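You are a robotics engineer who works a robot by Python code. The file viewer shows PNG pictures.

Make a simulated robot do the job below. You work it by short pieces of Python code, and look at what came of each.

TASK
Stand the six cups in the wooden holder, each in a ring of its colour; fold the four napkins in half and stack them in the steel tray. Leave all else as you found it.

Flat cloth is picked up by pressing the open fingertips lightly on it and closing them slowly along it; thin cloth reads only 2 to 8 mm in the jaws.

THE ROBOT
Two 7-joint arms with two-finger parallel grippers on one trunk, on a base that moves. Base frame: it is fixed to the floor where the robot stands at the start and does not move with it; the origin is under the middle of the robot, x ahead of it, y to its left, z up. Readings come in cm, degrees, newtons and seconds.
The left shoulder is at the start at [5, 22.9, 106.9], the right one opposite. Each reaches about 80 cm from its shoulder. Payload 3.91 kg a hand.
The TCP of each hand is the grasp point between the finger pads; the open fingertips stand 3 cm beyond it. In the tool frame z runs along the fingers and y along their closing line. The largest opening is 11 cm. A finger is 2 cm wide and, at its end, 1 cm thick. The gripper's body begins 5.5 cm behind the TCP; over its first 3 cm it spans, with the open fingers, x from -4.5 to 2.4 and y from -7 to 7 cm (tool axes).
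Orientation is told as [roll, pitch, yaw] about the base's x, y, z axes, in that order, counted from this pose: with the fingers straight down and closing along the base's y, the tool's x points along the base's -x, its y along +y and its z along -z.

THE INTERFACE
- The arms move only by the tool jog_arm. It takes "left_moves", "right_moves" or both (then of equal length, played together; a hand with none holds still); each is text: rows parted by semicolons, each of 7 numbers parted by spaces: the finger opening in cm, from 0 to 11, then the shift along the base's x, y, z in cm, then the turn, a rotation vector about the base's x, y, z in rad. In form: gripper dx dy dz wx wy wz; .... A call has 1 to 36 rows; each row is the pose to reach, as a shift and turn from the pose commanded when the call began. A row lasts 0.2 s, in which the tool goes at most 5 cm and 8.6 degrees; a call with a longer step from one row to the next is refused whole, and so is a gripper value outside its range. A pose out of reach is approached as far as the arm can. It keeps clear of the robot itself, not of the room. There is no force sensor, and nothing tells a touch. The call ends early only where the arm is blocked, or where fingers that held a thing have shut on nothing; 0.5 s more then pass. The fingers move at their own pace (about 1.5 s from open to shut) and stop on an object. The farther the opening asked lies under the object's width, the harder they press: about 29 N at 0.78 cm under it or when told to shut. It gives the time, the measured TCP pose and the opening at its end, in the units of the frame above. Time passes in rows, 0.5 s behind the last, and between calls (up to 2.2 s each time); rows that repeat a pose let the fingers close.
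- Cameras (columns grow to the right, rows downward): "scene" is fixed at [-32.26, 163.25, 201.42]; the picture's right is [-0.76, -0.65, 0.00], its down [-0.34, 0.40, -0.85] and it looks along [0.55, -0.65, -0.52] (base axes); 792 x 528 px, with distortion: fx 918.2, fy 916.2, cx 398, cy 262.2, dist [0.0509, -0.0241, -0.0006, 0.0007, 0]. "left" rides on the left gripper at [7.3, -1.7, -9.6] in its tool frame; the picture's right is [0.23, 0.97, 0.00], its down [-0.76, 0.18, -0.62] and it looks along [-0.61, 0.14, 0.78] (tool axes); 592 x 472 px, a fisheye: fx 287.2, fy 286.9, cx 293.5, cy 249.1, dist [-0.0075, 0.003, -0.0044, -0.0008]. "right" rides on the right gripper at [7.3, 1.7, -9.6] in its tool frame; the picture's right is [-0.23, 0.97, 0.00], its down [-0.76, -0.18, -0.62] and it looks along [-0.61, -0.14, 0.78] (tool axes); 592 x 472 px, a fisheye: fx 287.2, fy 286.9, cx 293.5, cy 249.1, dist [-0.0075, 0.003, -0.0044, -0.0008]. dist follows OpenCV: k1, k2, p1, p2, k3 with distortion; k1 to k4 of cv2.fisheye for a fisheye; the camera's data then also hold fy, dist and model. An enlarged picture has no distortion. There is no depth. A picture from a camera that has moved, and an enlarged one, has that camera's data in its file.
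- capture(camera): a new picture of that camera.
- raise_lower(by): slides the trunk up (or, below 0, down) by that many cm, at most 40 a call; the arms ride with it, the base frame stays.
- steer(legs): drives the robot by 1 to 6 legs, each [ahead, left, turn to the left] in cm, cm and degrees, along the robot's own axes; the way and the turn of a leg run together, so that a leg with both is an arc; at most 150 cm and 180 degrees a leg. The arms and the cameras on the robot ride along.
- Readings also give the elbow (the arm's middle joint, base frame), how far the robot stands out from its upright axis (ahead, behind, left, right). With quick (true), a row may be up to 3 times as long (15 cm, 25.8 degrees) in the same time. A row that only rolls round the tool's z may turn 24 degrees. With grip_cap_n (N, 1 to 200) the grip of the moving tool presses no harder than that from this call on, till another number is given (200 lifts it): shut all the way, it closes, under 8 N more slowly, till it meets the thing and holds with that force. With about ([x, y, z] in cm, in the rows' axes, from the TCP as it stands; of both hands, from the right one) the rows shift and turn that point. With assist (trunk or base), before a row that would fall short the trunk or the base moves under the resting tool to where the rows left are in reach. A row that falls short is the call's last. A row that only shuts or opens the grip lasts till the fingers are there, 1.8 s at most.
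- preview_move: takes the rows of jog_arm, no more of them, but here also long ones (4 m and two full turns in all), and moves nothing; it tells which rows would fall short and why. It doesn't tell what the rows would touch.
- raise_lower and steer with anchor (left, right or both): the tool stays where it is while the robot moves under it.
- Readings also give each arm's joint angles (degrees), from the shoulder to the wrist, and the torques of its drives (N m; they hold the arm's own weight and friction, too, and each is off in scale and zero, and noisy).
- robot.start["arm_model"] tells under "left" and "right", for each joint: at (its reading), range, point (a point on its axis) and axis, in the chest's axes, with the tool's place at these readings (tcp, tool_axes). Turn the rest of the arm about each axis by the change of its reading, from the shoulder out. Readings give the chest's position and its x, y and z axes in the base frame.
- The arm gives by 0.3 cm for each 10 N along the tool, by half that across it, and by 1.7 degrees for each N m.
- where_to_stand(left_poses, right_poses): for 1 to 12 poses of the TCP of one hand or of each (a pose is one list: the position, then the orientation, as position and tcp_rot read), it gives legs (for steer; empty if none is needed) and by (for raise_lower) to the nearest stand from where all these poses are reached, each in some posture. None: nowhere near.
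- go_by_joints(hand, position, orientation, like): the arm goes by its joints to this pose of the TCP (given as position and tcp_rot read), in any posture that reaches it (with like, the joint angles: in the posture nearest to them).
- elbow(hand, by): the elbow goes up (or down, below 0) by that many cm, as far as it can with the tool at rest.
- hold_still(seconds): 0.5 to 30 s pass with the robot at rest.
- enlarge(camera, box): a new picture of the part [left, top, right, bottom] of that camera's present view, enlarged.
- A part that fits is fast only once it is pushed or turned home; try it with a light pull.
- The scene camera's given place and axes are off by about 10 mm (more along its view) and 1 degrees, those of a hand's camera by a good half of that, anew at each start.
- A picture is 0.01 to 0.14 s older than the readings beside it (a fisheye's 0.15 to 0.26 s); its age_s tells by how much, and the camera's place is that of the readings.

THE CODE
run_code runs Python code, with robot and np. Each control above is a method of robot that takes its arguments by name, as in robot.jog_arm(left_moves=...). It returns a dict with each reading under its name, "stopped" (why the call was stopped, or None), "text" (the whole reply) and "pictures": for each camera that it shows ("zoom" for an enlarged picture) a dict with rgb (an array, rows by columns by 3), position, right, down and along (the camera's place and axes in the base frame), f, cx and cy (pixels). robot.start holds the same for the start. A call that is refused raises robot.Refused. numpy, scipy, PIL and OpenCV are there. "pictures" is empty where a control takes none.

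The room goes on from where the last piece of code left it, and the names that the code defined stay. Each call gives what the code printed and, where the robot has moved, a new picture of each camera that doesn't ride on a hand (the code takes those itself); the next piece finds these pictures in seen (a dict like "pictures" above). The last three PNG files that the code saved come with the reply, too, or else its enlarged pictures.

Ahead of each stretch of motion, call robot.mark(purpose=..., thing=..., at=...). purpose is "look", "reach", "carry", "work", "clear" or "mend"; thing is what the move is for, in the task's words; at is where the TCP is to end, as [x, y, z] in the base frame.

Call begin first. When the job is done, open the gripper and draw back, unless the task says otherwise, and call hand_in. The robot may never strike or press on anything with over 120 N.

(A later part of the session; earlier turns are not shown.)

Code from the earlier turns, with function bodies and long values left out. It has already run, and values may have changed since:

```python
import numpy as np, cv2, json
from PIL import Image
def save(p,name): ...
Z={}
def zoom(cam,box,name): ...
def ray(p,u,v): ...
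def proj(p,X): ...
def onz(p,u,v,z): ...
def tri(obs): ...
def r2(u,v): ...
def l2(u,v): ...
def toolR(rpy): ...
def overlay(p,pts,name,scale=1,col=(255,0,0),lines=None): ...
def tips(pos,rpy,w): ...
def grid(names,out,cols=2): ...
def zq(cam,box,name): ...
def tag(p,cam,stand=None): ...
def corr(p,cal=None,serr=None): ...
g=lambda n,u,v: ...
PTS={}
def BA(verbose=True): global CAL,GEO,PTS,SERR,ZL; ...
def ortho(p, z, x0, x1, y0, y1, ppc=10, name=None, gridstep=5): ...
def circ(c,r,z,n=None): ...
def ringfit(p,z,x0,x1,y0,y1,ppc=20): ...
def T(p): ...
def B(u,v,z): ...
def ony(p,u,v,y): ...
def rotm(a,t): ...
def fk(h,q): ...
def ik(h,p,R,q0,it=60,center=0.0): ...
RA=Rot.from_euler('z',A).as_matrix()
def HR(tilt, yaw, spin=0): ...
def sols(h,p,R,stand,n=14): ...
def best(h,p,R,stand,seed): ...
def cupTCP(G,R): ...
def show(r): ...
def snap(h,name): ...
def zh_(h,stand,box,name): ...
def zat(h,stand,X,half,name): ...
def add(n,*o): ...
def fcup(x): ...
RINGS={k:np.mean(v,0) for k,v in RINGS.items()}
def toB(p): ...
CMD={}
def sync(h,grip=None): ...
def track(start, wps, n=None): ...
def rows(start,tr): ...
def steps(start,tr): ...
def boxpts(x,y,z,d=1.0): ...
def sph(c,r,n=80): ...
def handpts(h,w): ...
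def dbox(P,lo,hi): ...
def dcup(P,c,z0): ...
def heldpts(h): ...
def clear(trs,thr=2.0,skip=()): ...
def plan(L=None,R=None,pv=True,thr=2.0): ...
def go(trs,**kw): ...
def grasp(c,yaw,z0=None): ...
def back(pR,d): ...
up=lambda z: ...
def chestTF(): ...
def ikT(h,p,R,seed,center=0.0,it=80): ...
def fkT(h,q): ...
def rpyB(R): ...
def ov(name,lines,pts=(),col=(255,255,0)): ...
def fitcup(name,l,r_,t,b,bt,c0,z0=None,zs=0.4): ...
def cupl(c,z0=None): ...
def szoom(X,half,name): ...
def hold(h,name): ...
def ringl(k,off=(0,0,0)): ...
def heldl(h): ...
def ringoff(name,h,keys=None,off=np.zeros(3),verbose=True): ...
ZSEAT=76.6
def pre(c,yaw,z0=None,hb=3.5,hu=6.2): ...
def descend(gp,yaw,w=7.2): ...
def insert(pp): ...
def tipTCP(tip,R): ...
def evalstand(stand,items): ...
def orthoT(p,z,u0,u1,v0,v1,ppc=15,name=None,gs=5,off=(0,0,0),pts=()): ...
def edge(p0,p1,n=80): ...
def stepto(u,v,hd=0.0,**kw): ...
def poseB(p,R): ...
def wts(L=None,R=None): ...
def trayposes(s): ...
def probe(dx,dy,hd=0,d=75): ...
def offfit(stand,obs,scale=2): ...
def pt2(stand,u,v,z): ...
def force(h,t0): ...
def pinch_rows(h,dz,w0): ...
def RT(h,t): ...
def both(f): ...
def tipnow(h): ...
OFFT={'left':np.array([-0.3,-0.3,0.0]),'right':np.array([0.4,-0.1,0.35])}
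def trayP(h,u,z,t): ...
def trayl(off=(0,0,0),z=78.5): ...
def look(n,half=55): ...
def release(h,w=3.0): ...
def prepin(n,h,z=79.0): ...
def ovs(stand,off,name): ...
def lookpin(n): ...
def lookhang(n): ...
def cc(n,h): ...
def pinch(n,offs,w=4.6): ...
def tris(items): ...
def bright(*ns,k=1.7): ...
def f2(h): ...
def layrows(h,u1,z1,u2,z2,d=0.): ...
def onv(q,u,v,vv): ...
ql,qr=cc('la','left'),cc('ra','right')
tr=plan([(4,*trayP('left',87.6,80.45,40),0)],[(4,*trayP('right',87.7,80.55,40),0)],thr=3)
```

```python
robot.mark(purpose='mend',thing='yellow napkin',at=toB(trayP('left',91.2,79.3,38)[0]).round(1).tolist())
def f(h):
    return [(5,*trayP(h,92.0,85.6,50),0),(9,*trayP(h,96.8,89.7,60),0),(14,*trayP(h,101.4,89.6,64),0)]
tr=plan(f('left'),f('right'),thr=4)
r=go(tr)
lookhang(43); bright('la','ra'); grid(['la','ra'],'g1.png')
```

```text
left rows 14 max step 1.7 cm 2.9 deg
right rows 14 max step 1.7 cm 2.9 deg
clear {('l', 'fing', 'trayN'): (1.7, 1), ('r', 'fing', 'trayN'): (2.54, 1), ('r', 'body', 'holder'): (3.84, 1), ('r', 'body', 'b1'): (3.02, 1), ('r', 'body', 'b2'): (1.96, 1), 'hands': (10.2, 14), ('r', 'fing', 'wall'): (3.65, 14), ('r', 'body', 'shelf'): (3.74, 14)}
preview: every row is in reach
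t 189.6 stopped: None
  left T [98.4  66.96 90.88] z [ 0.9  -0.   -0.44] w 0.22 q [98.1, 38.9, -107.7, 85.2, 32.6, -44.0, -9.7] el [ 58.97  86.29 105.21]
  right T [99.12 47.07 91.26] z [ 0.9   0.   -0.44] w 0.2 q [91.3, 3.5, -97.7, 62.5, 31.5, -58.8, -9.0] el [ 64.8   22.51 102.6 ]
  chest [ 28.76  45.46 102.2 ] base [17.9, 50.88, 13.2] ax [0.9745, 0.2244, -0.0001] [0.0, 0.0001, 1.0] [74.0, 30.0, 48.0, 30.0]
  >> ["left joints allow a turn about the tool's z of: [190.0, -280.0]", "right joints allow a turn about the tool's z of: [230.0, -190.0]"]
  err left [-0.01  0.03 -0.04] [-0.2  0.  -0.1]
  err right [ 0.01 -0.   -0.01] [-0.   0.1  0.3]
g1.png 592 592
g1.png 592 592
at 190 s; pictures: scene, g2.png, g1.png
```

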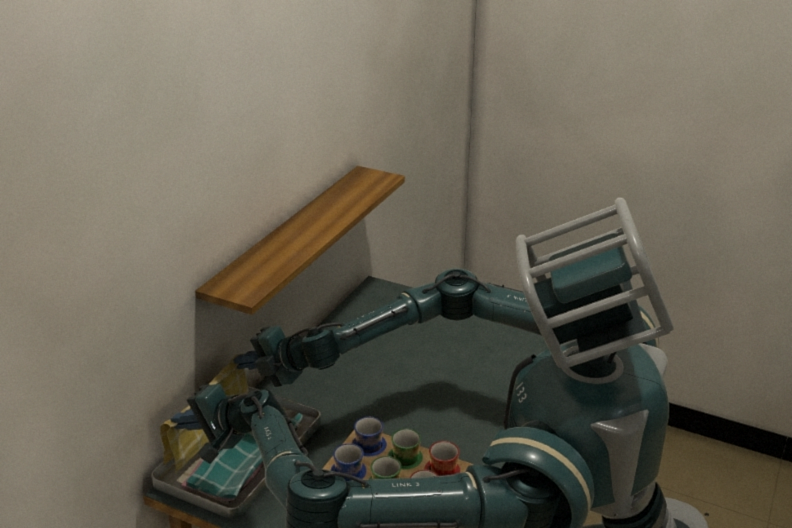

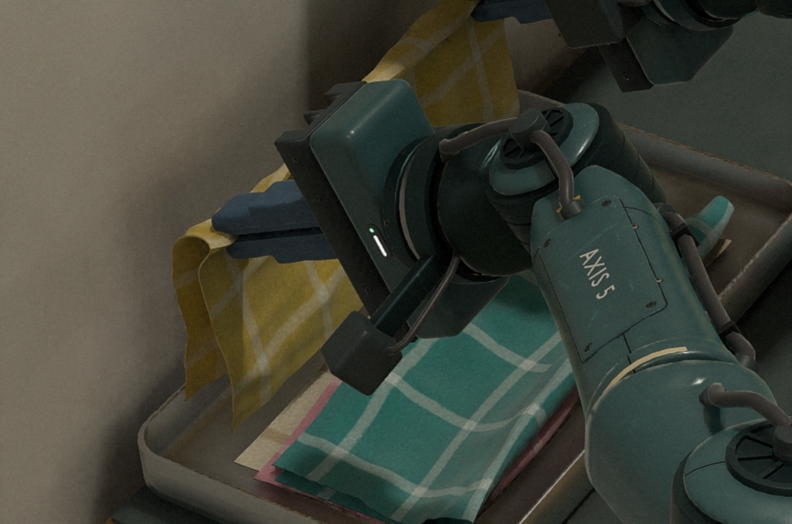

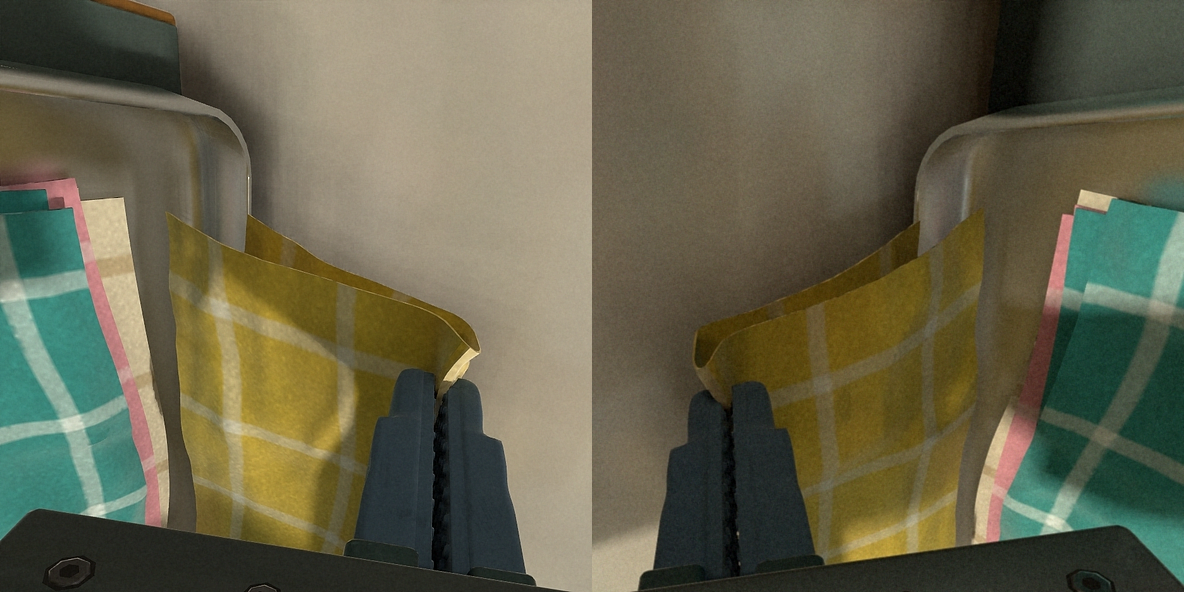

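```python
tris([('near',(233,433),(166,212)),('far',(185,401),(248,214))])
tr=plan(layrows('left',100.8,87.8,90.9,79.4,0.1),layrows('right',100.8,87.8,90.9,79.4,0.0),thr=3)
r=go(tr)
look(44)
zat('right','R44',toB([94,45,78.5]),70,'ra'); zat('left','L44',toB([94,69,78.5]),70,'la'); bright('la','ra'); grid(['la','ra'],'g1.png')
```

```text
near [101.41  69.41  78.61] [0.2, 0.2]
far [103.83  69.62  79.83] [0.18, 0.18]
left rows 15 max step 1.2 cm 2.8 deg
right rows 15 max step 1.2 cm 2.8 deg
clear {'hands': (10.2, 11), ('l', 'fing', 'trayN'): (2.49, 15)}
preview: every row is in reach
t 193.8 stopped: None
  left T [88.82 66.95 81.79] z [ 0.61  0.   -0.79] w 0.22 q [99.9, 42.7, -114.0, 96.2, 58.6, -52.6, -20.9] el [ 57.61  87.91 105.79]
  right T [89.45 47.09 82.08] z [ 0.62 -0.   -0.79] w 0.18 q [86.7, 7.8, -95.4, 75.5, 51.0, -71.4, -14.0] el [ 64.56  20.31 100.49]
  chest [ 28.75  45.45 102.46] base [17.9, 50.88, 13.2] ax [0.9745, 0.2244, 0.0] [0.0, 0.0, 1.0] [63.0, 30.0, 50.0, 31.0]
  >> ["left joints allow a turn about the tool's z of: [160.0, -280.0]", "right joints allow a turn about the tool's z of: [230.0, -170.0]"]
  err left [-0.04  0.02  0.03] [0.1 0.1 0. ]
  err right [-0.    0.02 -0.03] [-0.2 -0.2  0.2]
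g1.png 592 592
g1.png 592 592
at 194 s; pictures: scene, g2.png, g1.png
```

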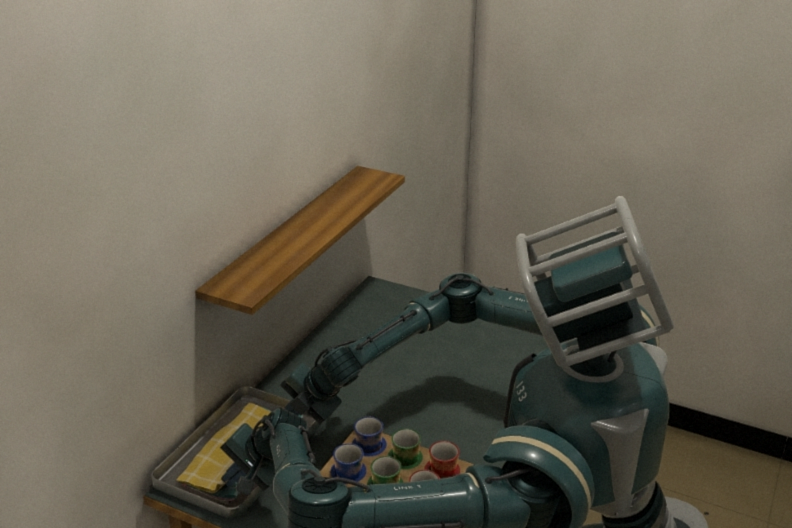

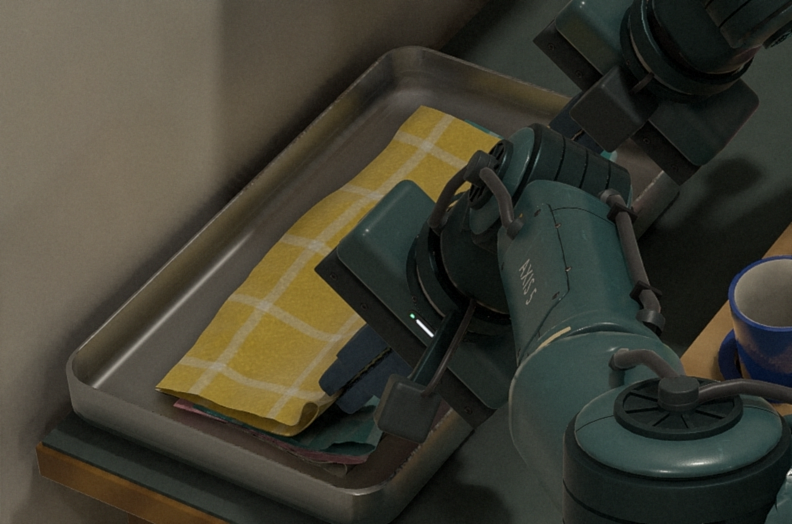

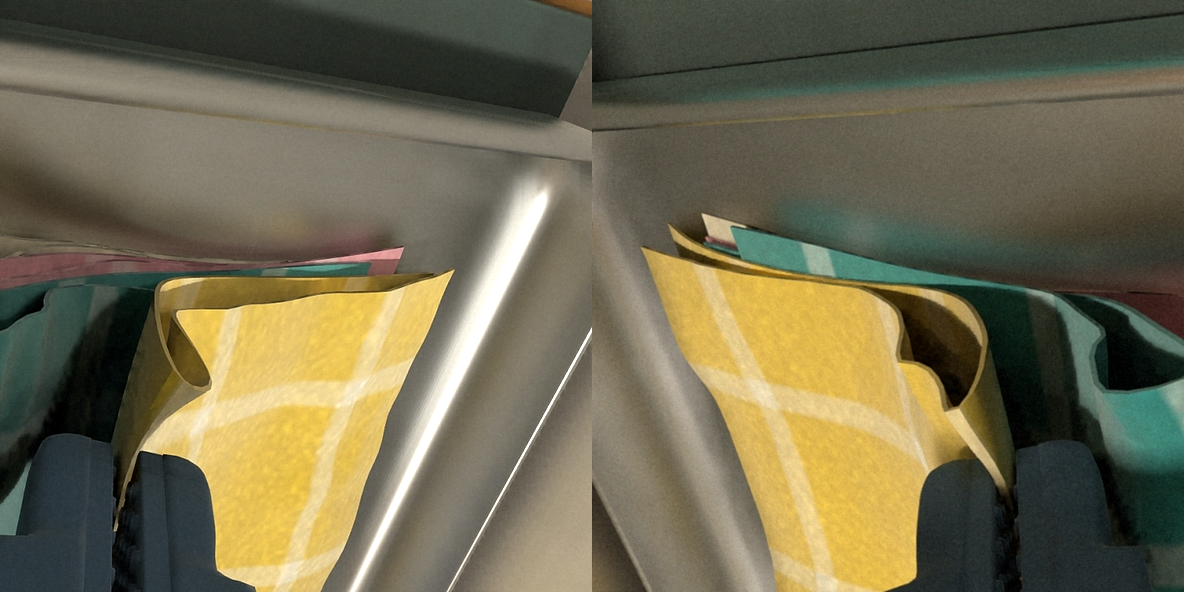

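```python
ql,qr=cc('la','left'),cc('ra','right')
for n,uv in [('y corner',(454,270)),('y bot',(200,279)),('y bend',(157,288)),('y up',(170,355)),('y top',(205,388)),('y toplayer bend',(178,312))]: print('L',n,onv(ql,*uv,69.6))
for n,uv in [('y corner',(641,247)),('y bot',(930,285)),('y bend',(985,330)),('y up',(978,385)),('y top',(950,408)),('y toplayer bend',(895,310)),('teal top',(1140,388))]: print('R',n,onv(qr,*uv,44.6))
print(tipnow('left')-OFFT['left'],tipnow('right')-OFFT['right'])
```

```text
L y corner [101.3  76.9]
L y bot [93.94 77.01]
L y bend [92.78 77.29]
L y up [91.3  79.36]
L y top [91.13 80.27]
L y toplayer bend [92.5  78.13]
R y corner [102.2   76.74]
R y bot [93.24 77.69]
R y bend [91.18 78.93]
R y up [90.2 80.3]
R y top [90.16 80.87]
R y toplayer bend [93.16 78.58]
R teal top [88.19 79.91]
[90.96 67.26 79.42] [90.91 47.19 79.37]
at 194 s; pictures: none, as the robot has not moved
```

```python
def f(h):
    p,R,_=CMD[h]; p1=p+[-0.5,0,0.05]; s=1 if h=='left' else -1
    return [(2,p1,None,0),(3,None,None,2.8),(7,p1-4.5*R[:,2]+up(0.5),None,2.8),(19,tipTCP((77,37+s*12,93),RT(h,15)),RT(h,15),10.0)]
tr=plan(f('left'),f('right'),thr=3)
robot.mark(purpose='clear',thing='yellow napkin',at=toB(tr['left'][-1][0]).round(1).tolist())
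r=go(tr)
snap('left','L45');snap('right','R45')
szoom(toB([95,57,78]),62,'sa'); bright('sa',k=1.4); save(Z['sa'],'g2.png')
zat('left','L45',toB([94,54,78]),120,'la'); zat('right','R45',toB([94,50,78]),60,'ra'); bright('la','ra'); grid(['la','ra'],'g1.png')
```

```text
left rows 19 max step 2.7 cm 2.8 deg
right rows 19 max step 3.1 cm 2.8 deg
clear {('l', 'fing', 'trayN'): (0.97, 3), ('r', 'fing', 'trayN'): (1.66, 3), 'hands': (10.2, 1), ('l', 'fing', 'table'): (2.37, 3), ('r', 'fing', 'table'): (2.72, 3)}
preview: every row is in reach
t 198.4 stopped: None
  left T [76.15 49.02 95.88] z [ 0.26 -0.   -0.97] w 9.97 q [114.6, 20.6, -98.8, 96.4, 98.3, -83.6, -15.3] el [ 61.02  77.28 114.59]
  right T [76.23 25.03 95.96] z [ 0.26 -0.   -0.97] w 9.95 q [99.4, 48.0, -79.9, 107.1, 88.0, -96.9, -31.5] el [ 55.51   0.75 106.5 ]
  chest [ 28.76  45.44 102.5 ] base [17.9, 50.89, 13.2] ax [0.9745, 0.2244, 0.0] [0.0, 0.0001, 1.0] [54.0, 30.0, 38.0, 51.0]
  >> ["left joints allow a turn about the tool's z of: [150.0, -190.0]", "right joints allow a turn about the tool's z of: [200.0, -140.0]"]
  err left [-0.07  0.02 -0.02] [-0.  -0.1 -0.1]
  err right [0.   0.03 0.06] [-0.2 -0.1 -0.1]
g1.png 592 592
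at 198 s; pictures: scene, g2.png, g1.png
```

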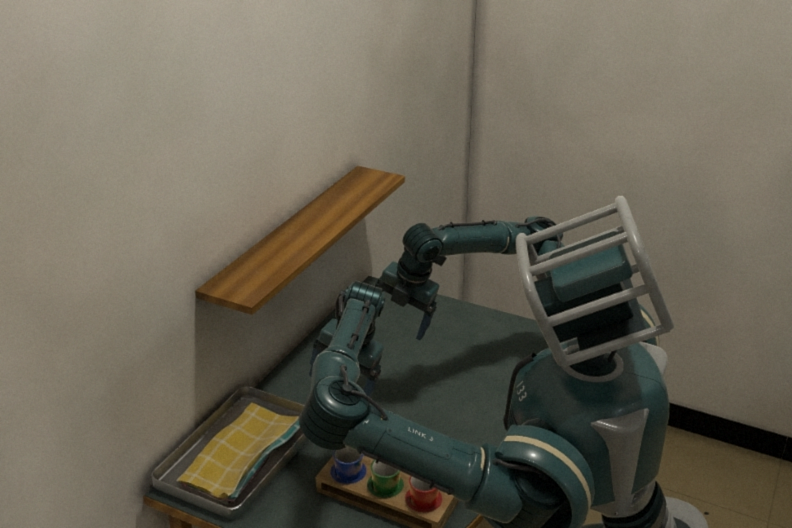

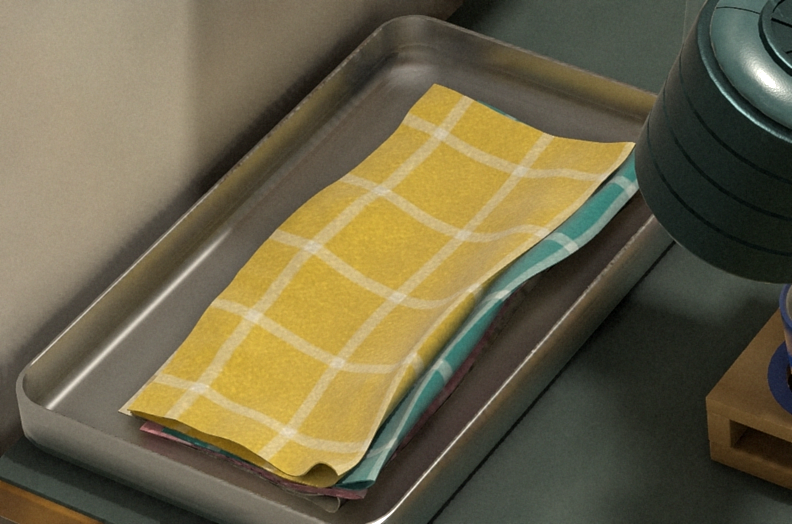

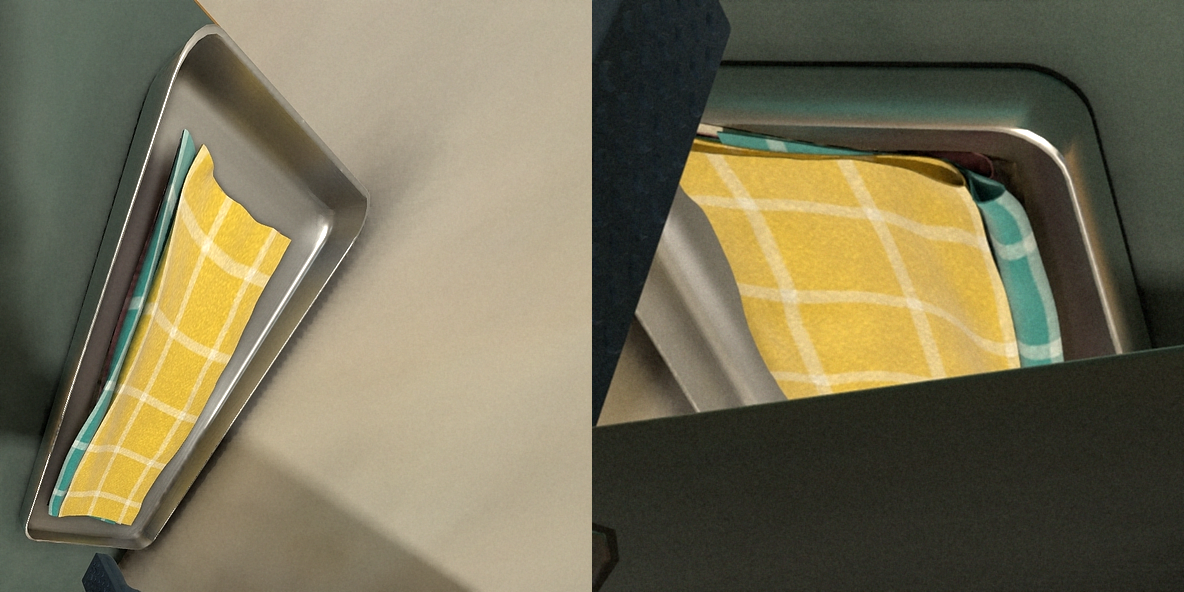

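```python
al=sum([cupl(RINGS[k],ZSEAT+0.05)[:1] for k in RINGS],[])
hb=np.array([PTS[k] for k in('hold--','hold-+','hold++','hold+-','hold--')]); hb=np.vstack([np.linspace(a,b,60) for a,b in zip(hb,hb[1:])])
zat('left','L45',toB([66,51,82]),130,'la'); zat('right','R45',toB([66,51,82]),90,'ra'); szoom(toB([78,56,79]),110,'sa'); bright('la','ra','sa',k=1.5)
grid(['la','ra'],'g1.png'); Image.fromarray(Z[ov('sa',trayl()+[hb]+al)]['rgb']).save('g2.png')
orthoT(Z['L45'],77.5,82,108,39,76,22,'o1',off=OFFT['left'])
```

```text
g1.png 592 592
at 198 s; pictures: g1.png, g2.png, o1.png
```

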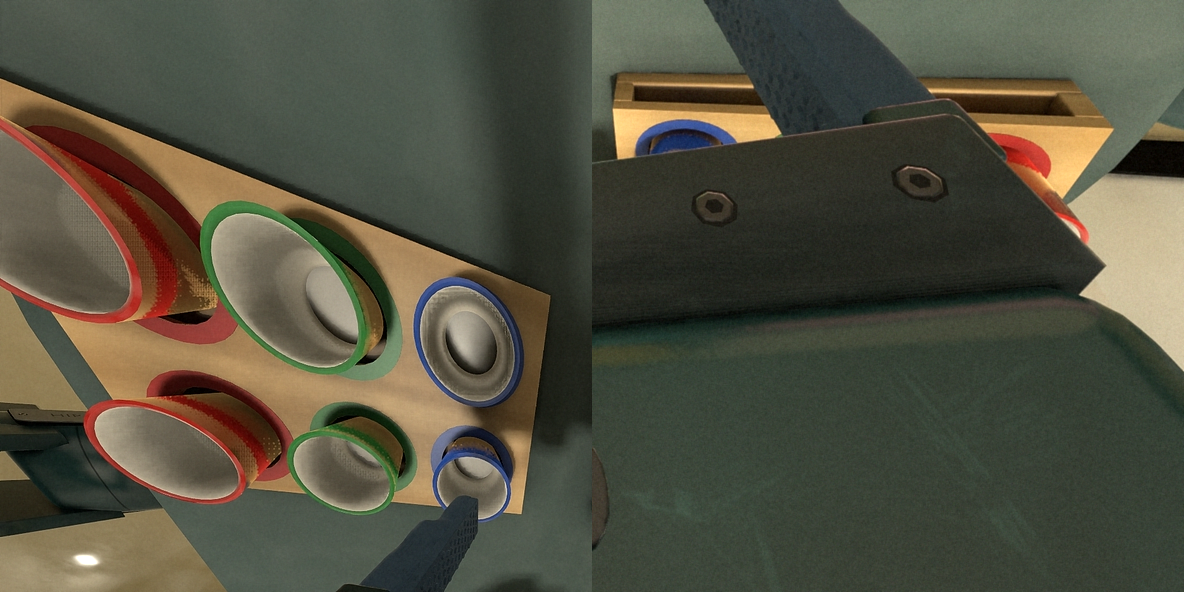

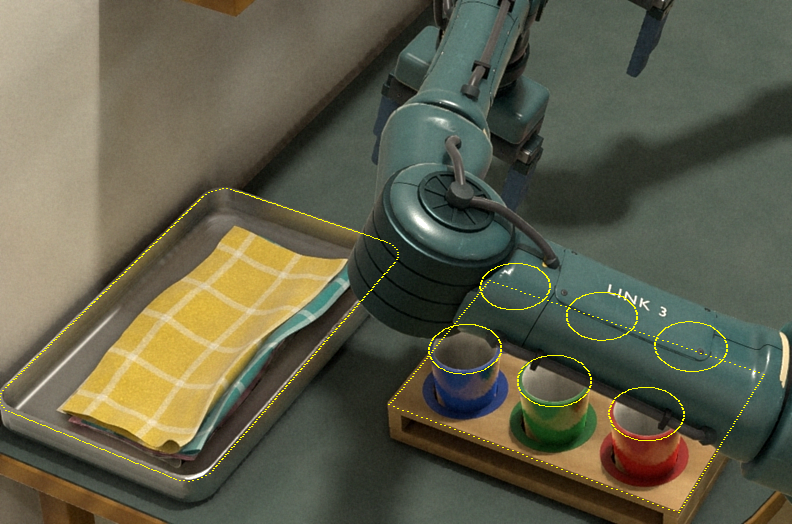

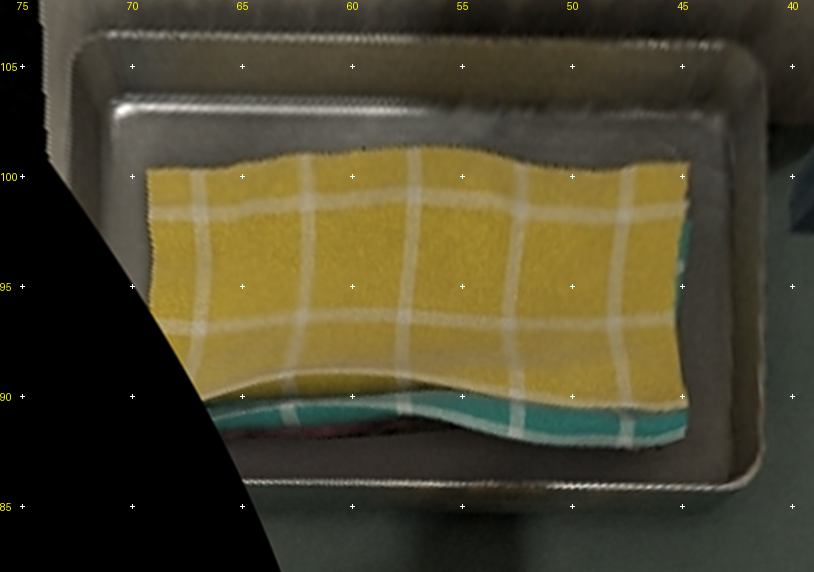

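Request:
hand_in()

```text
Handed in.
```

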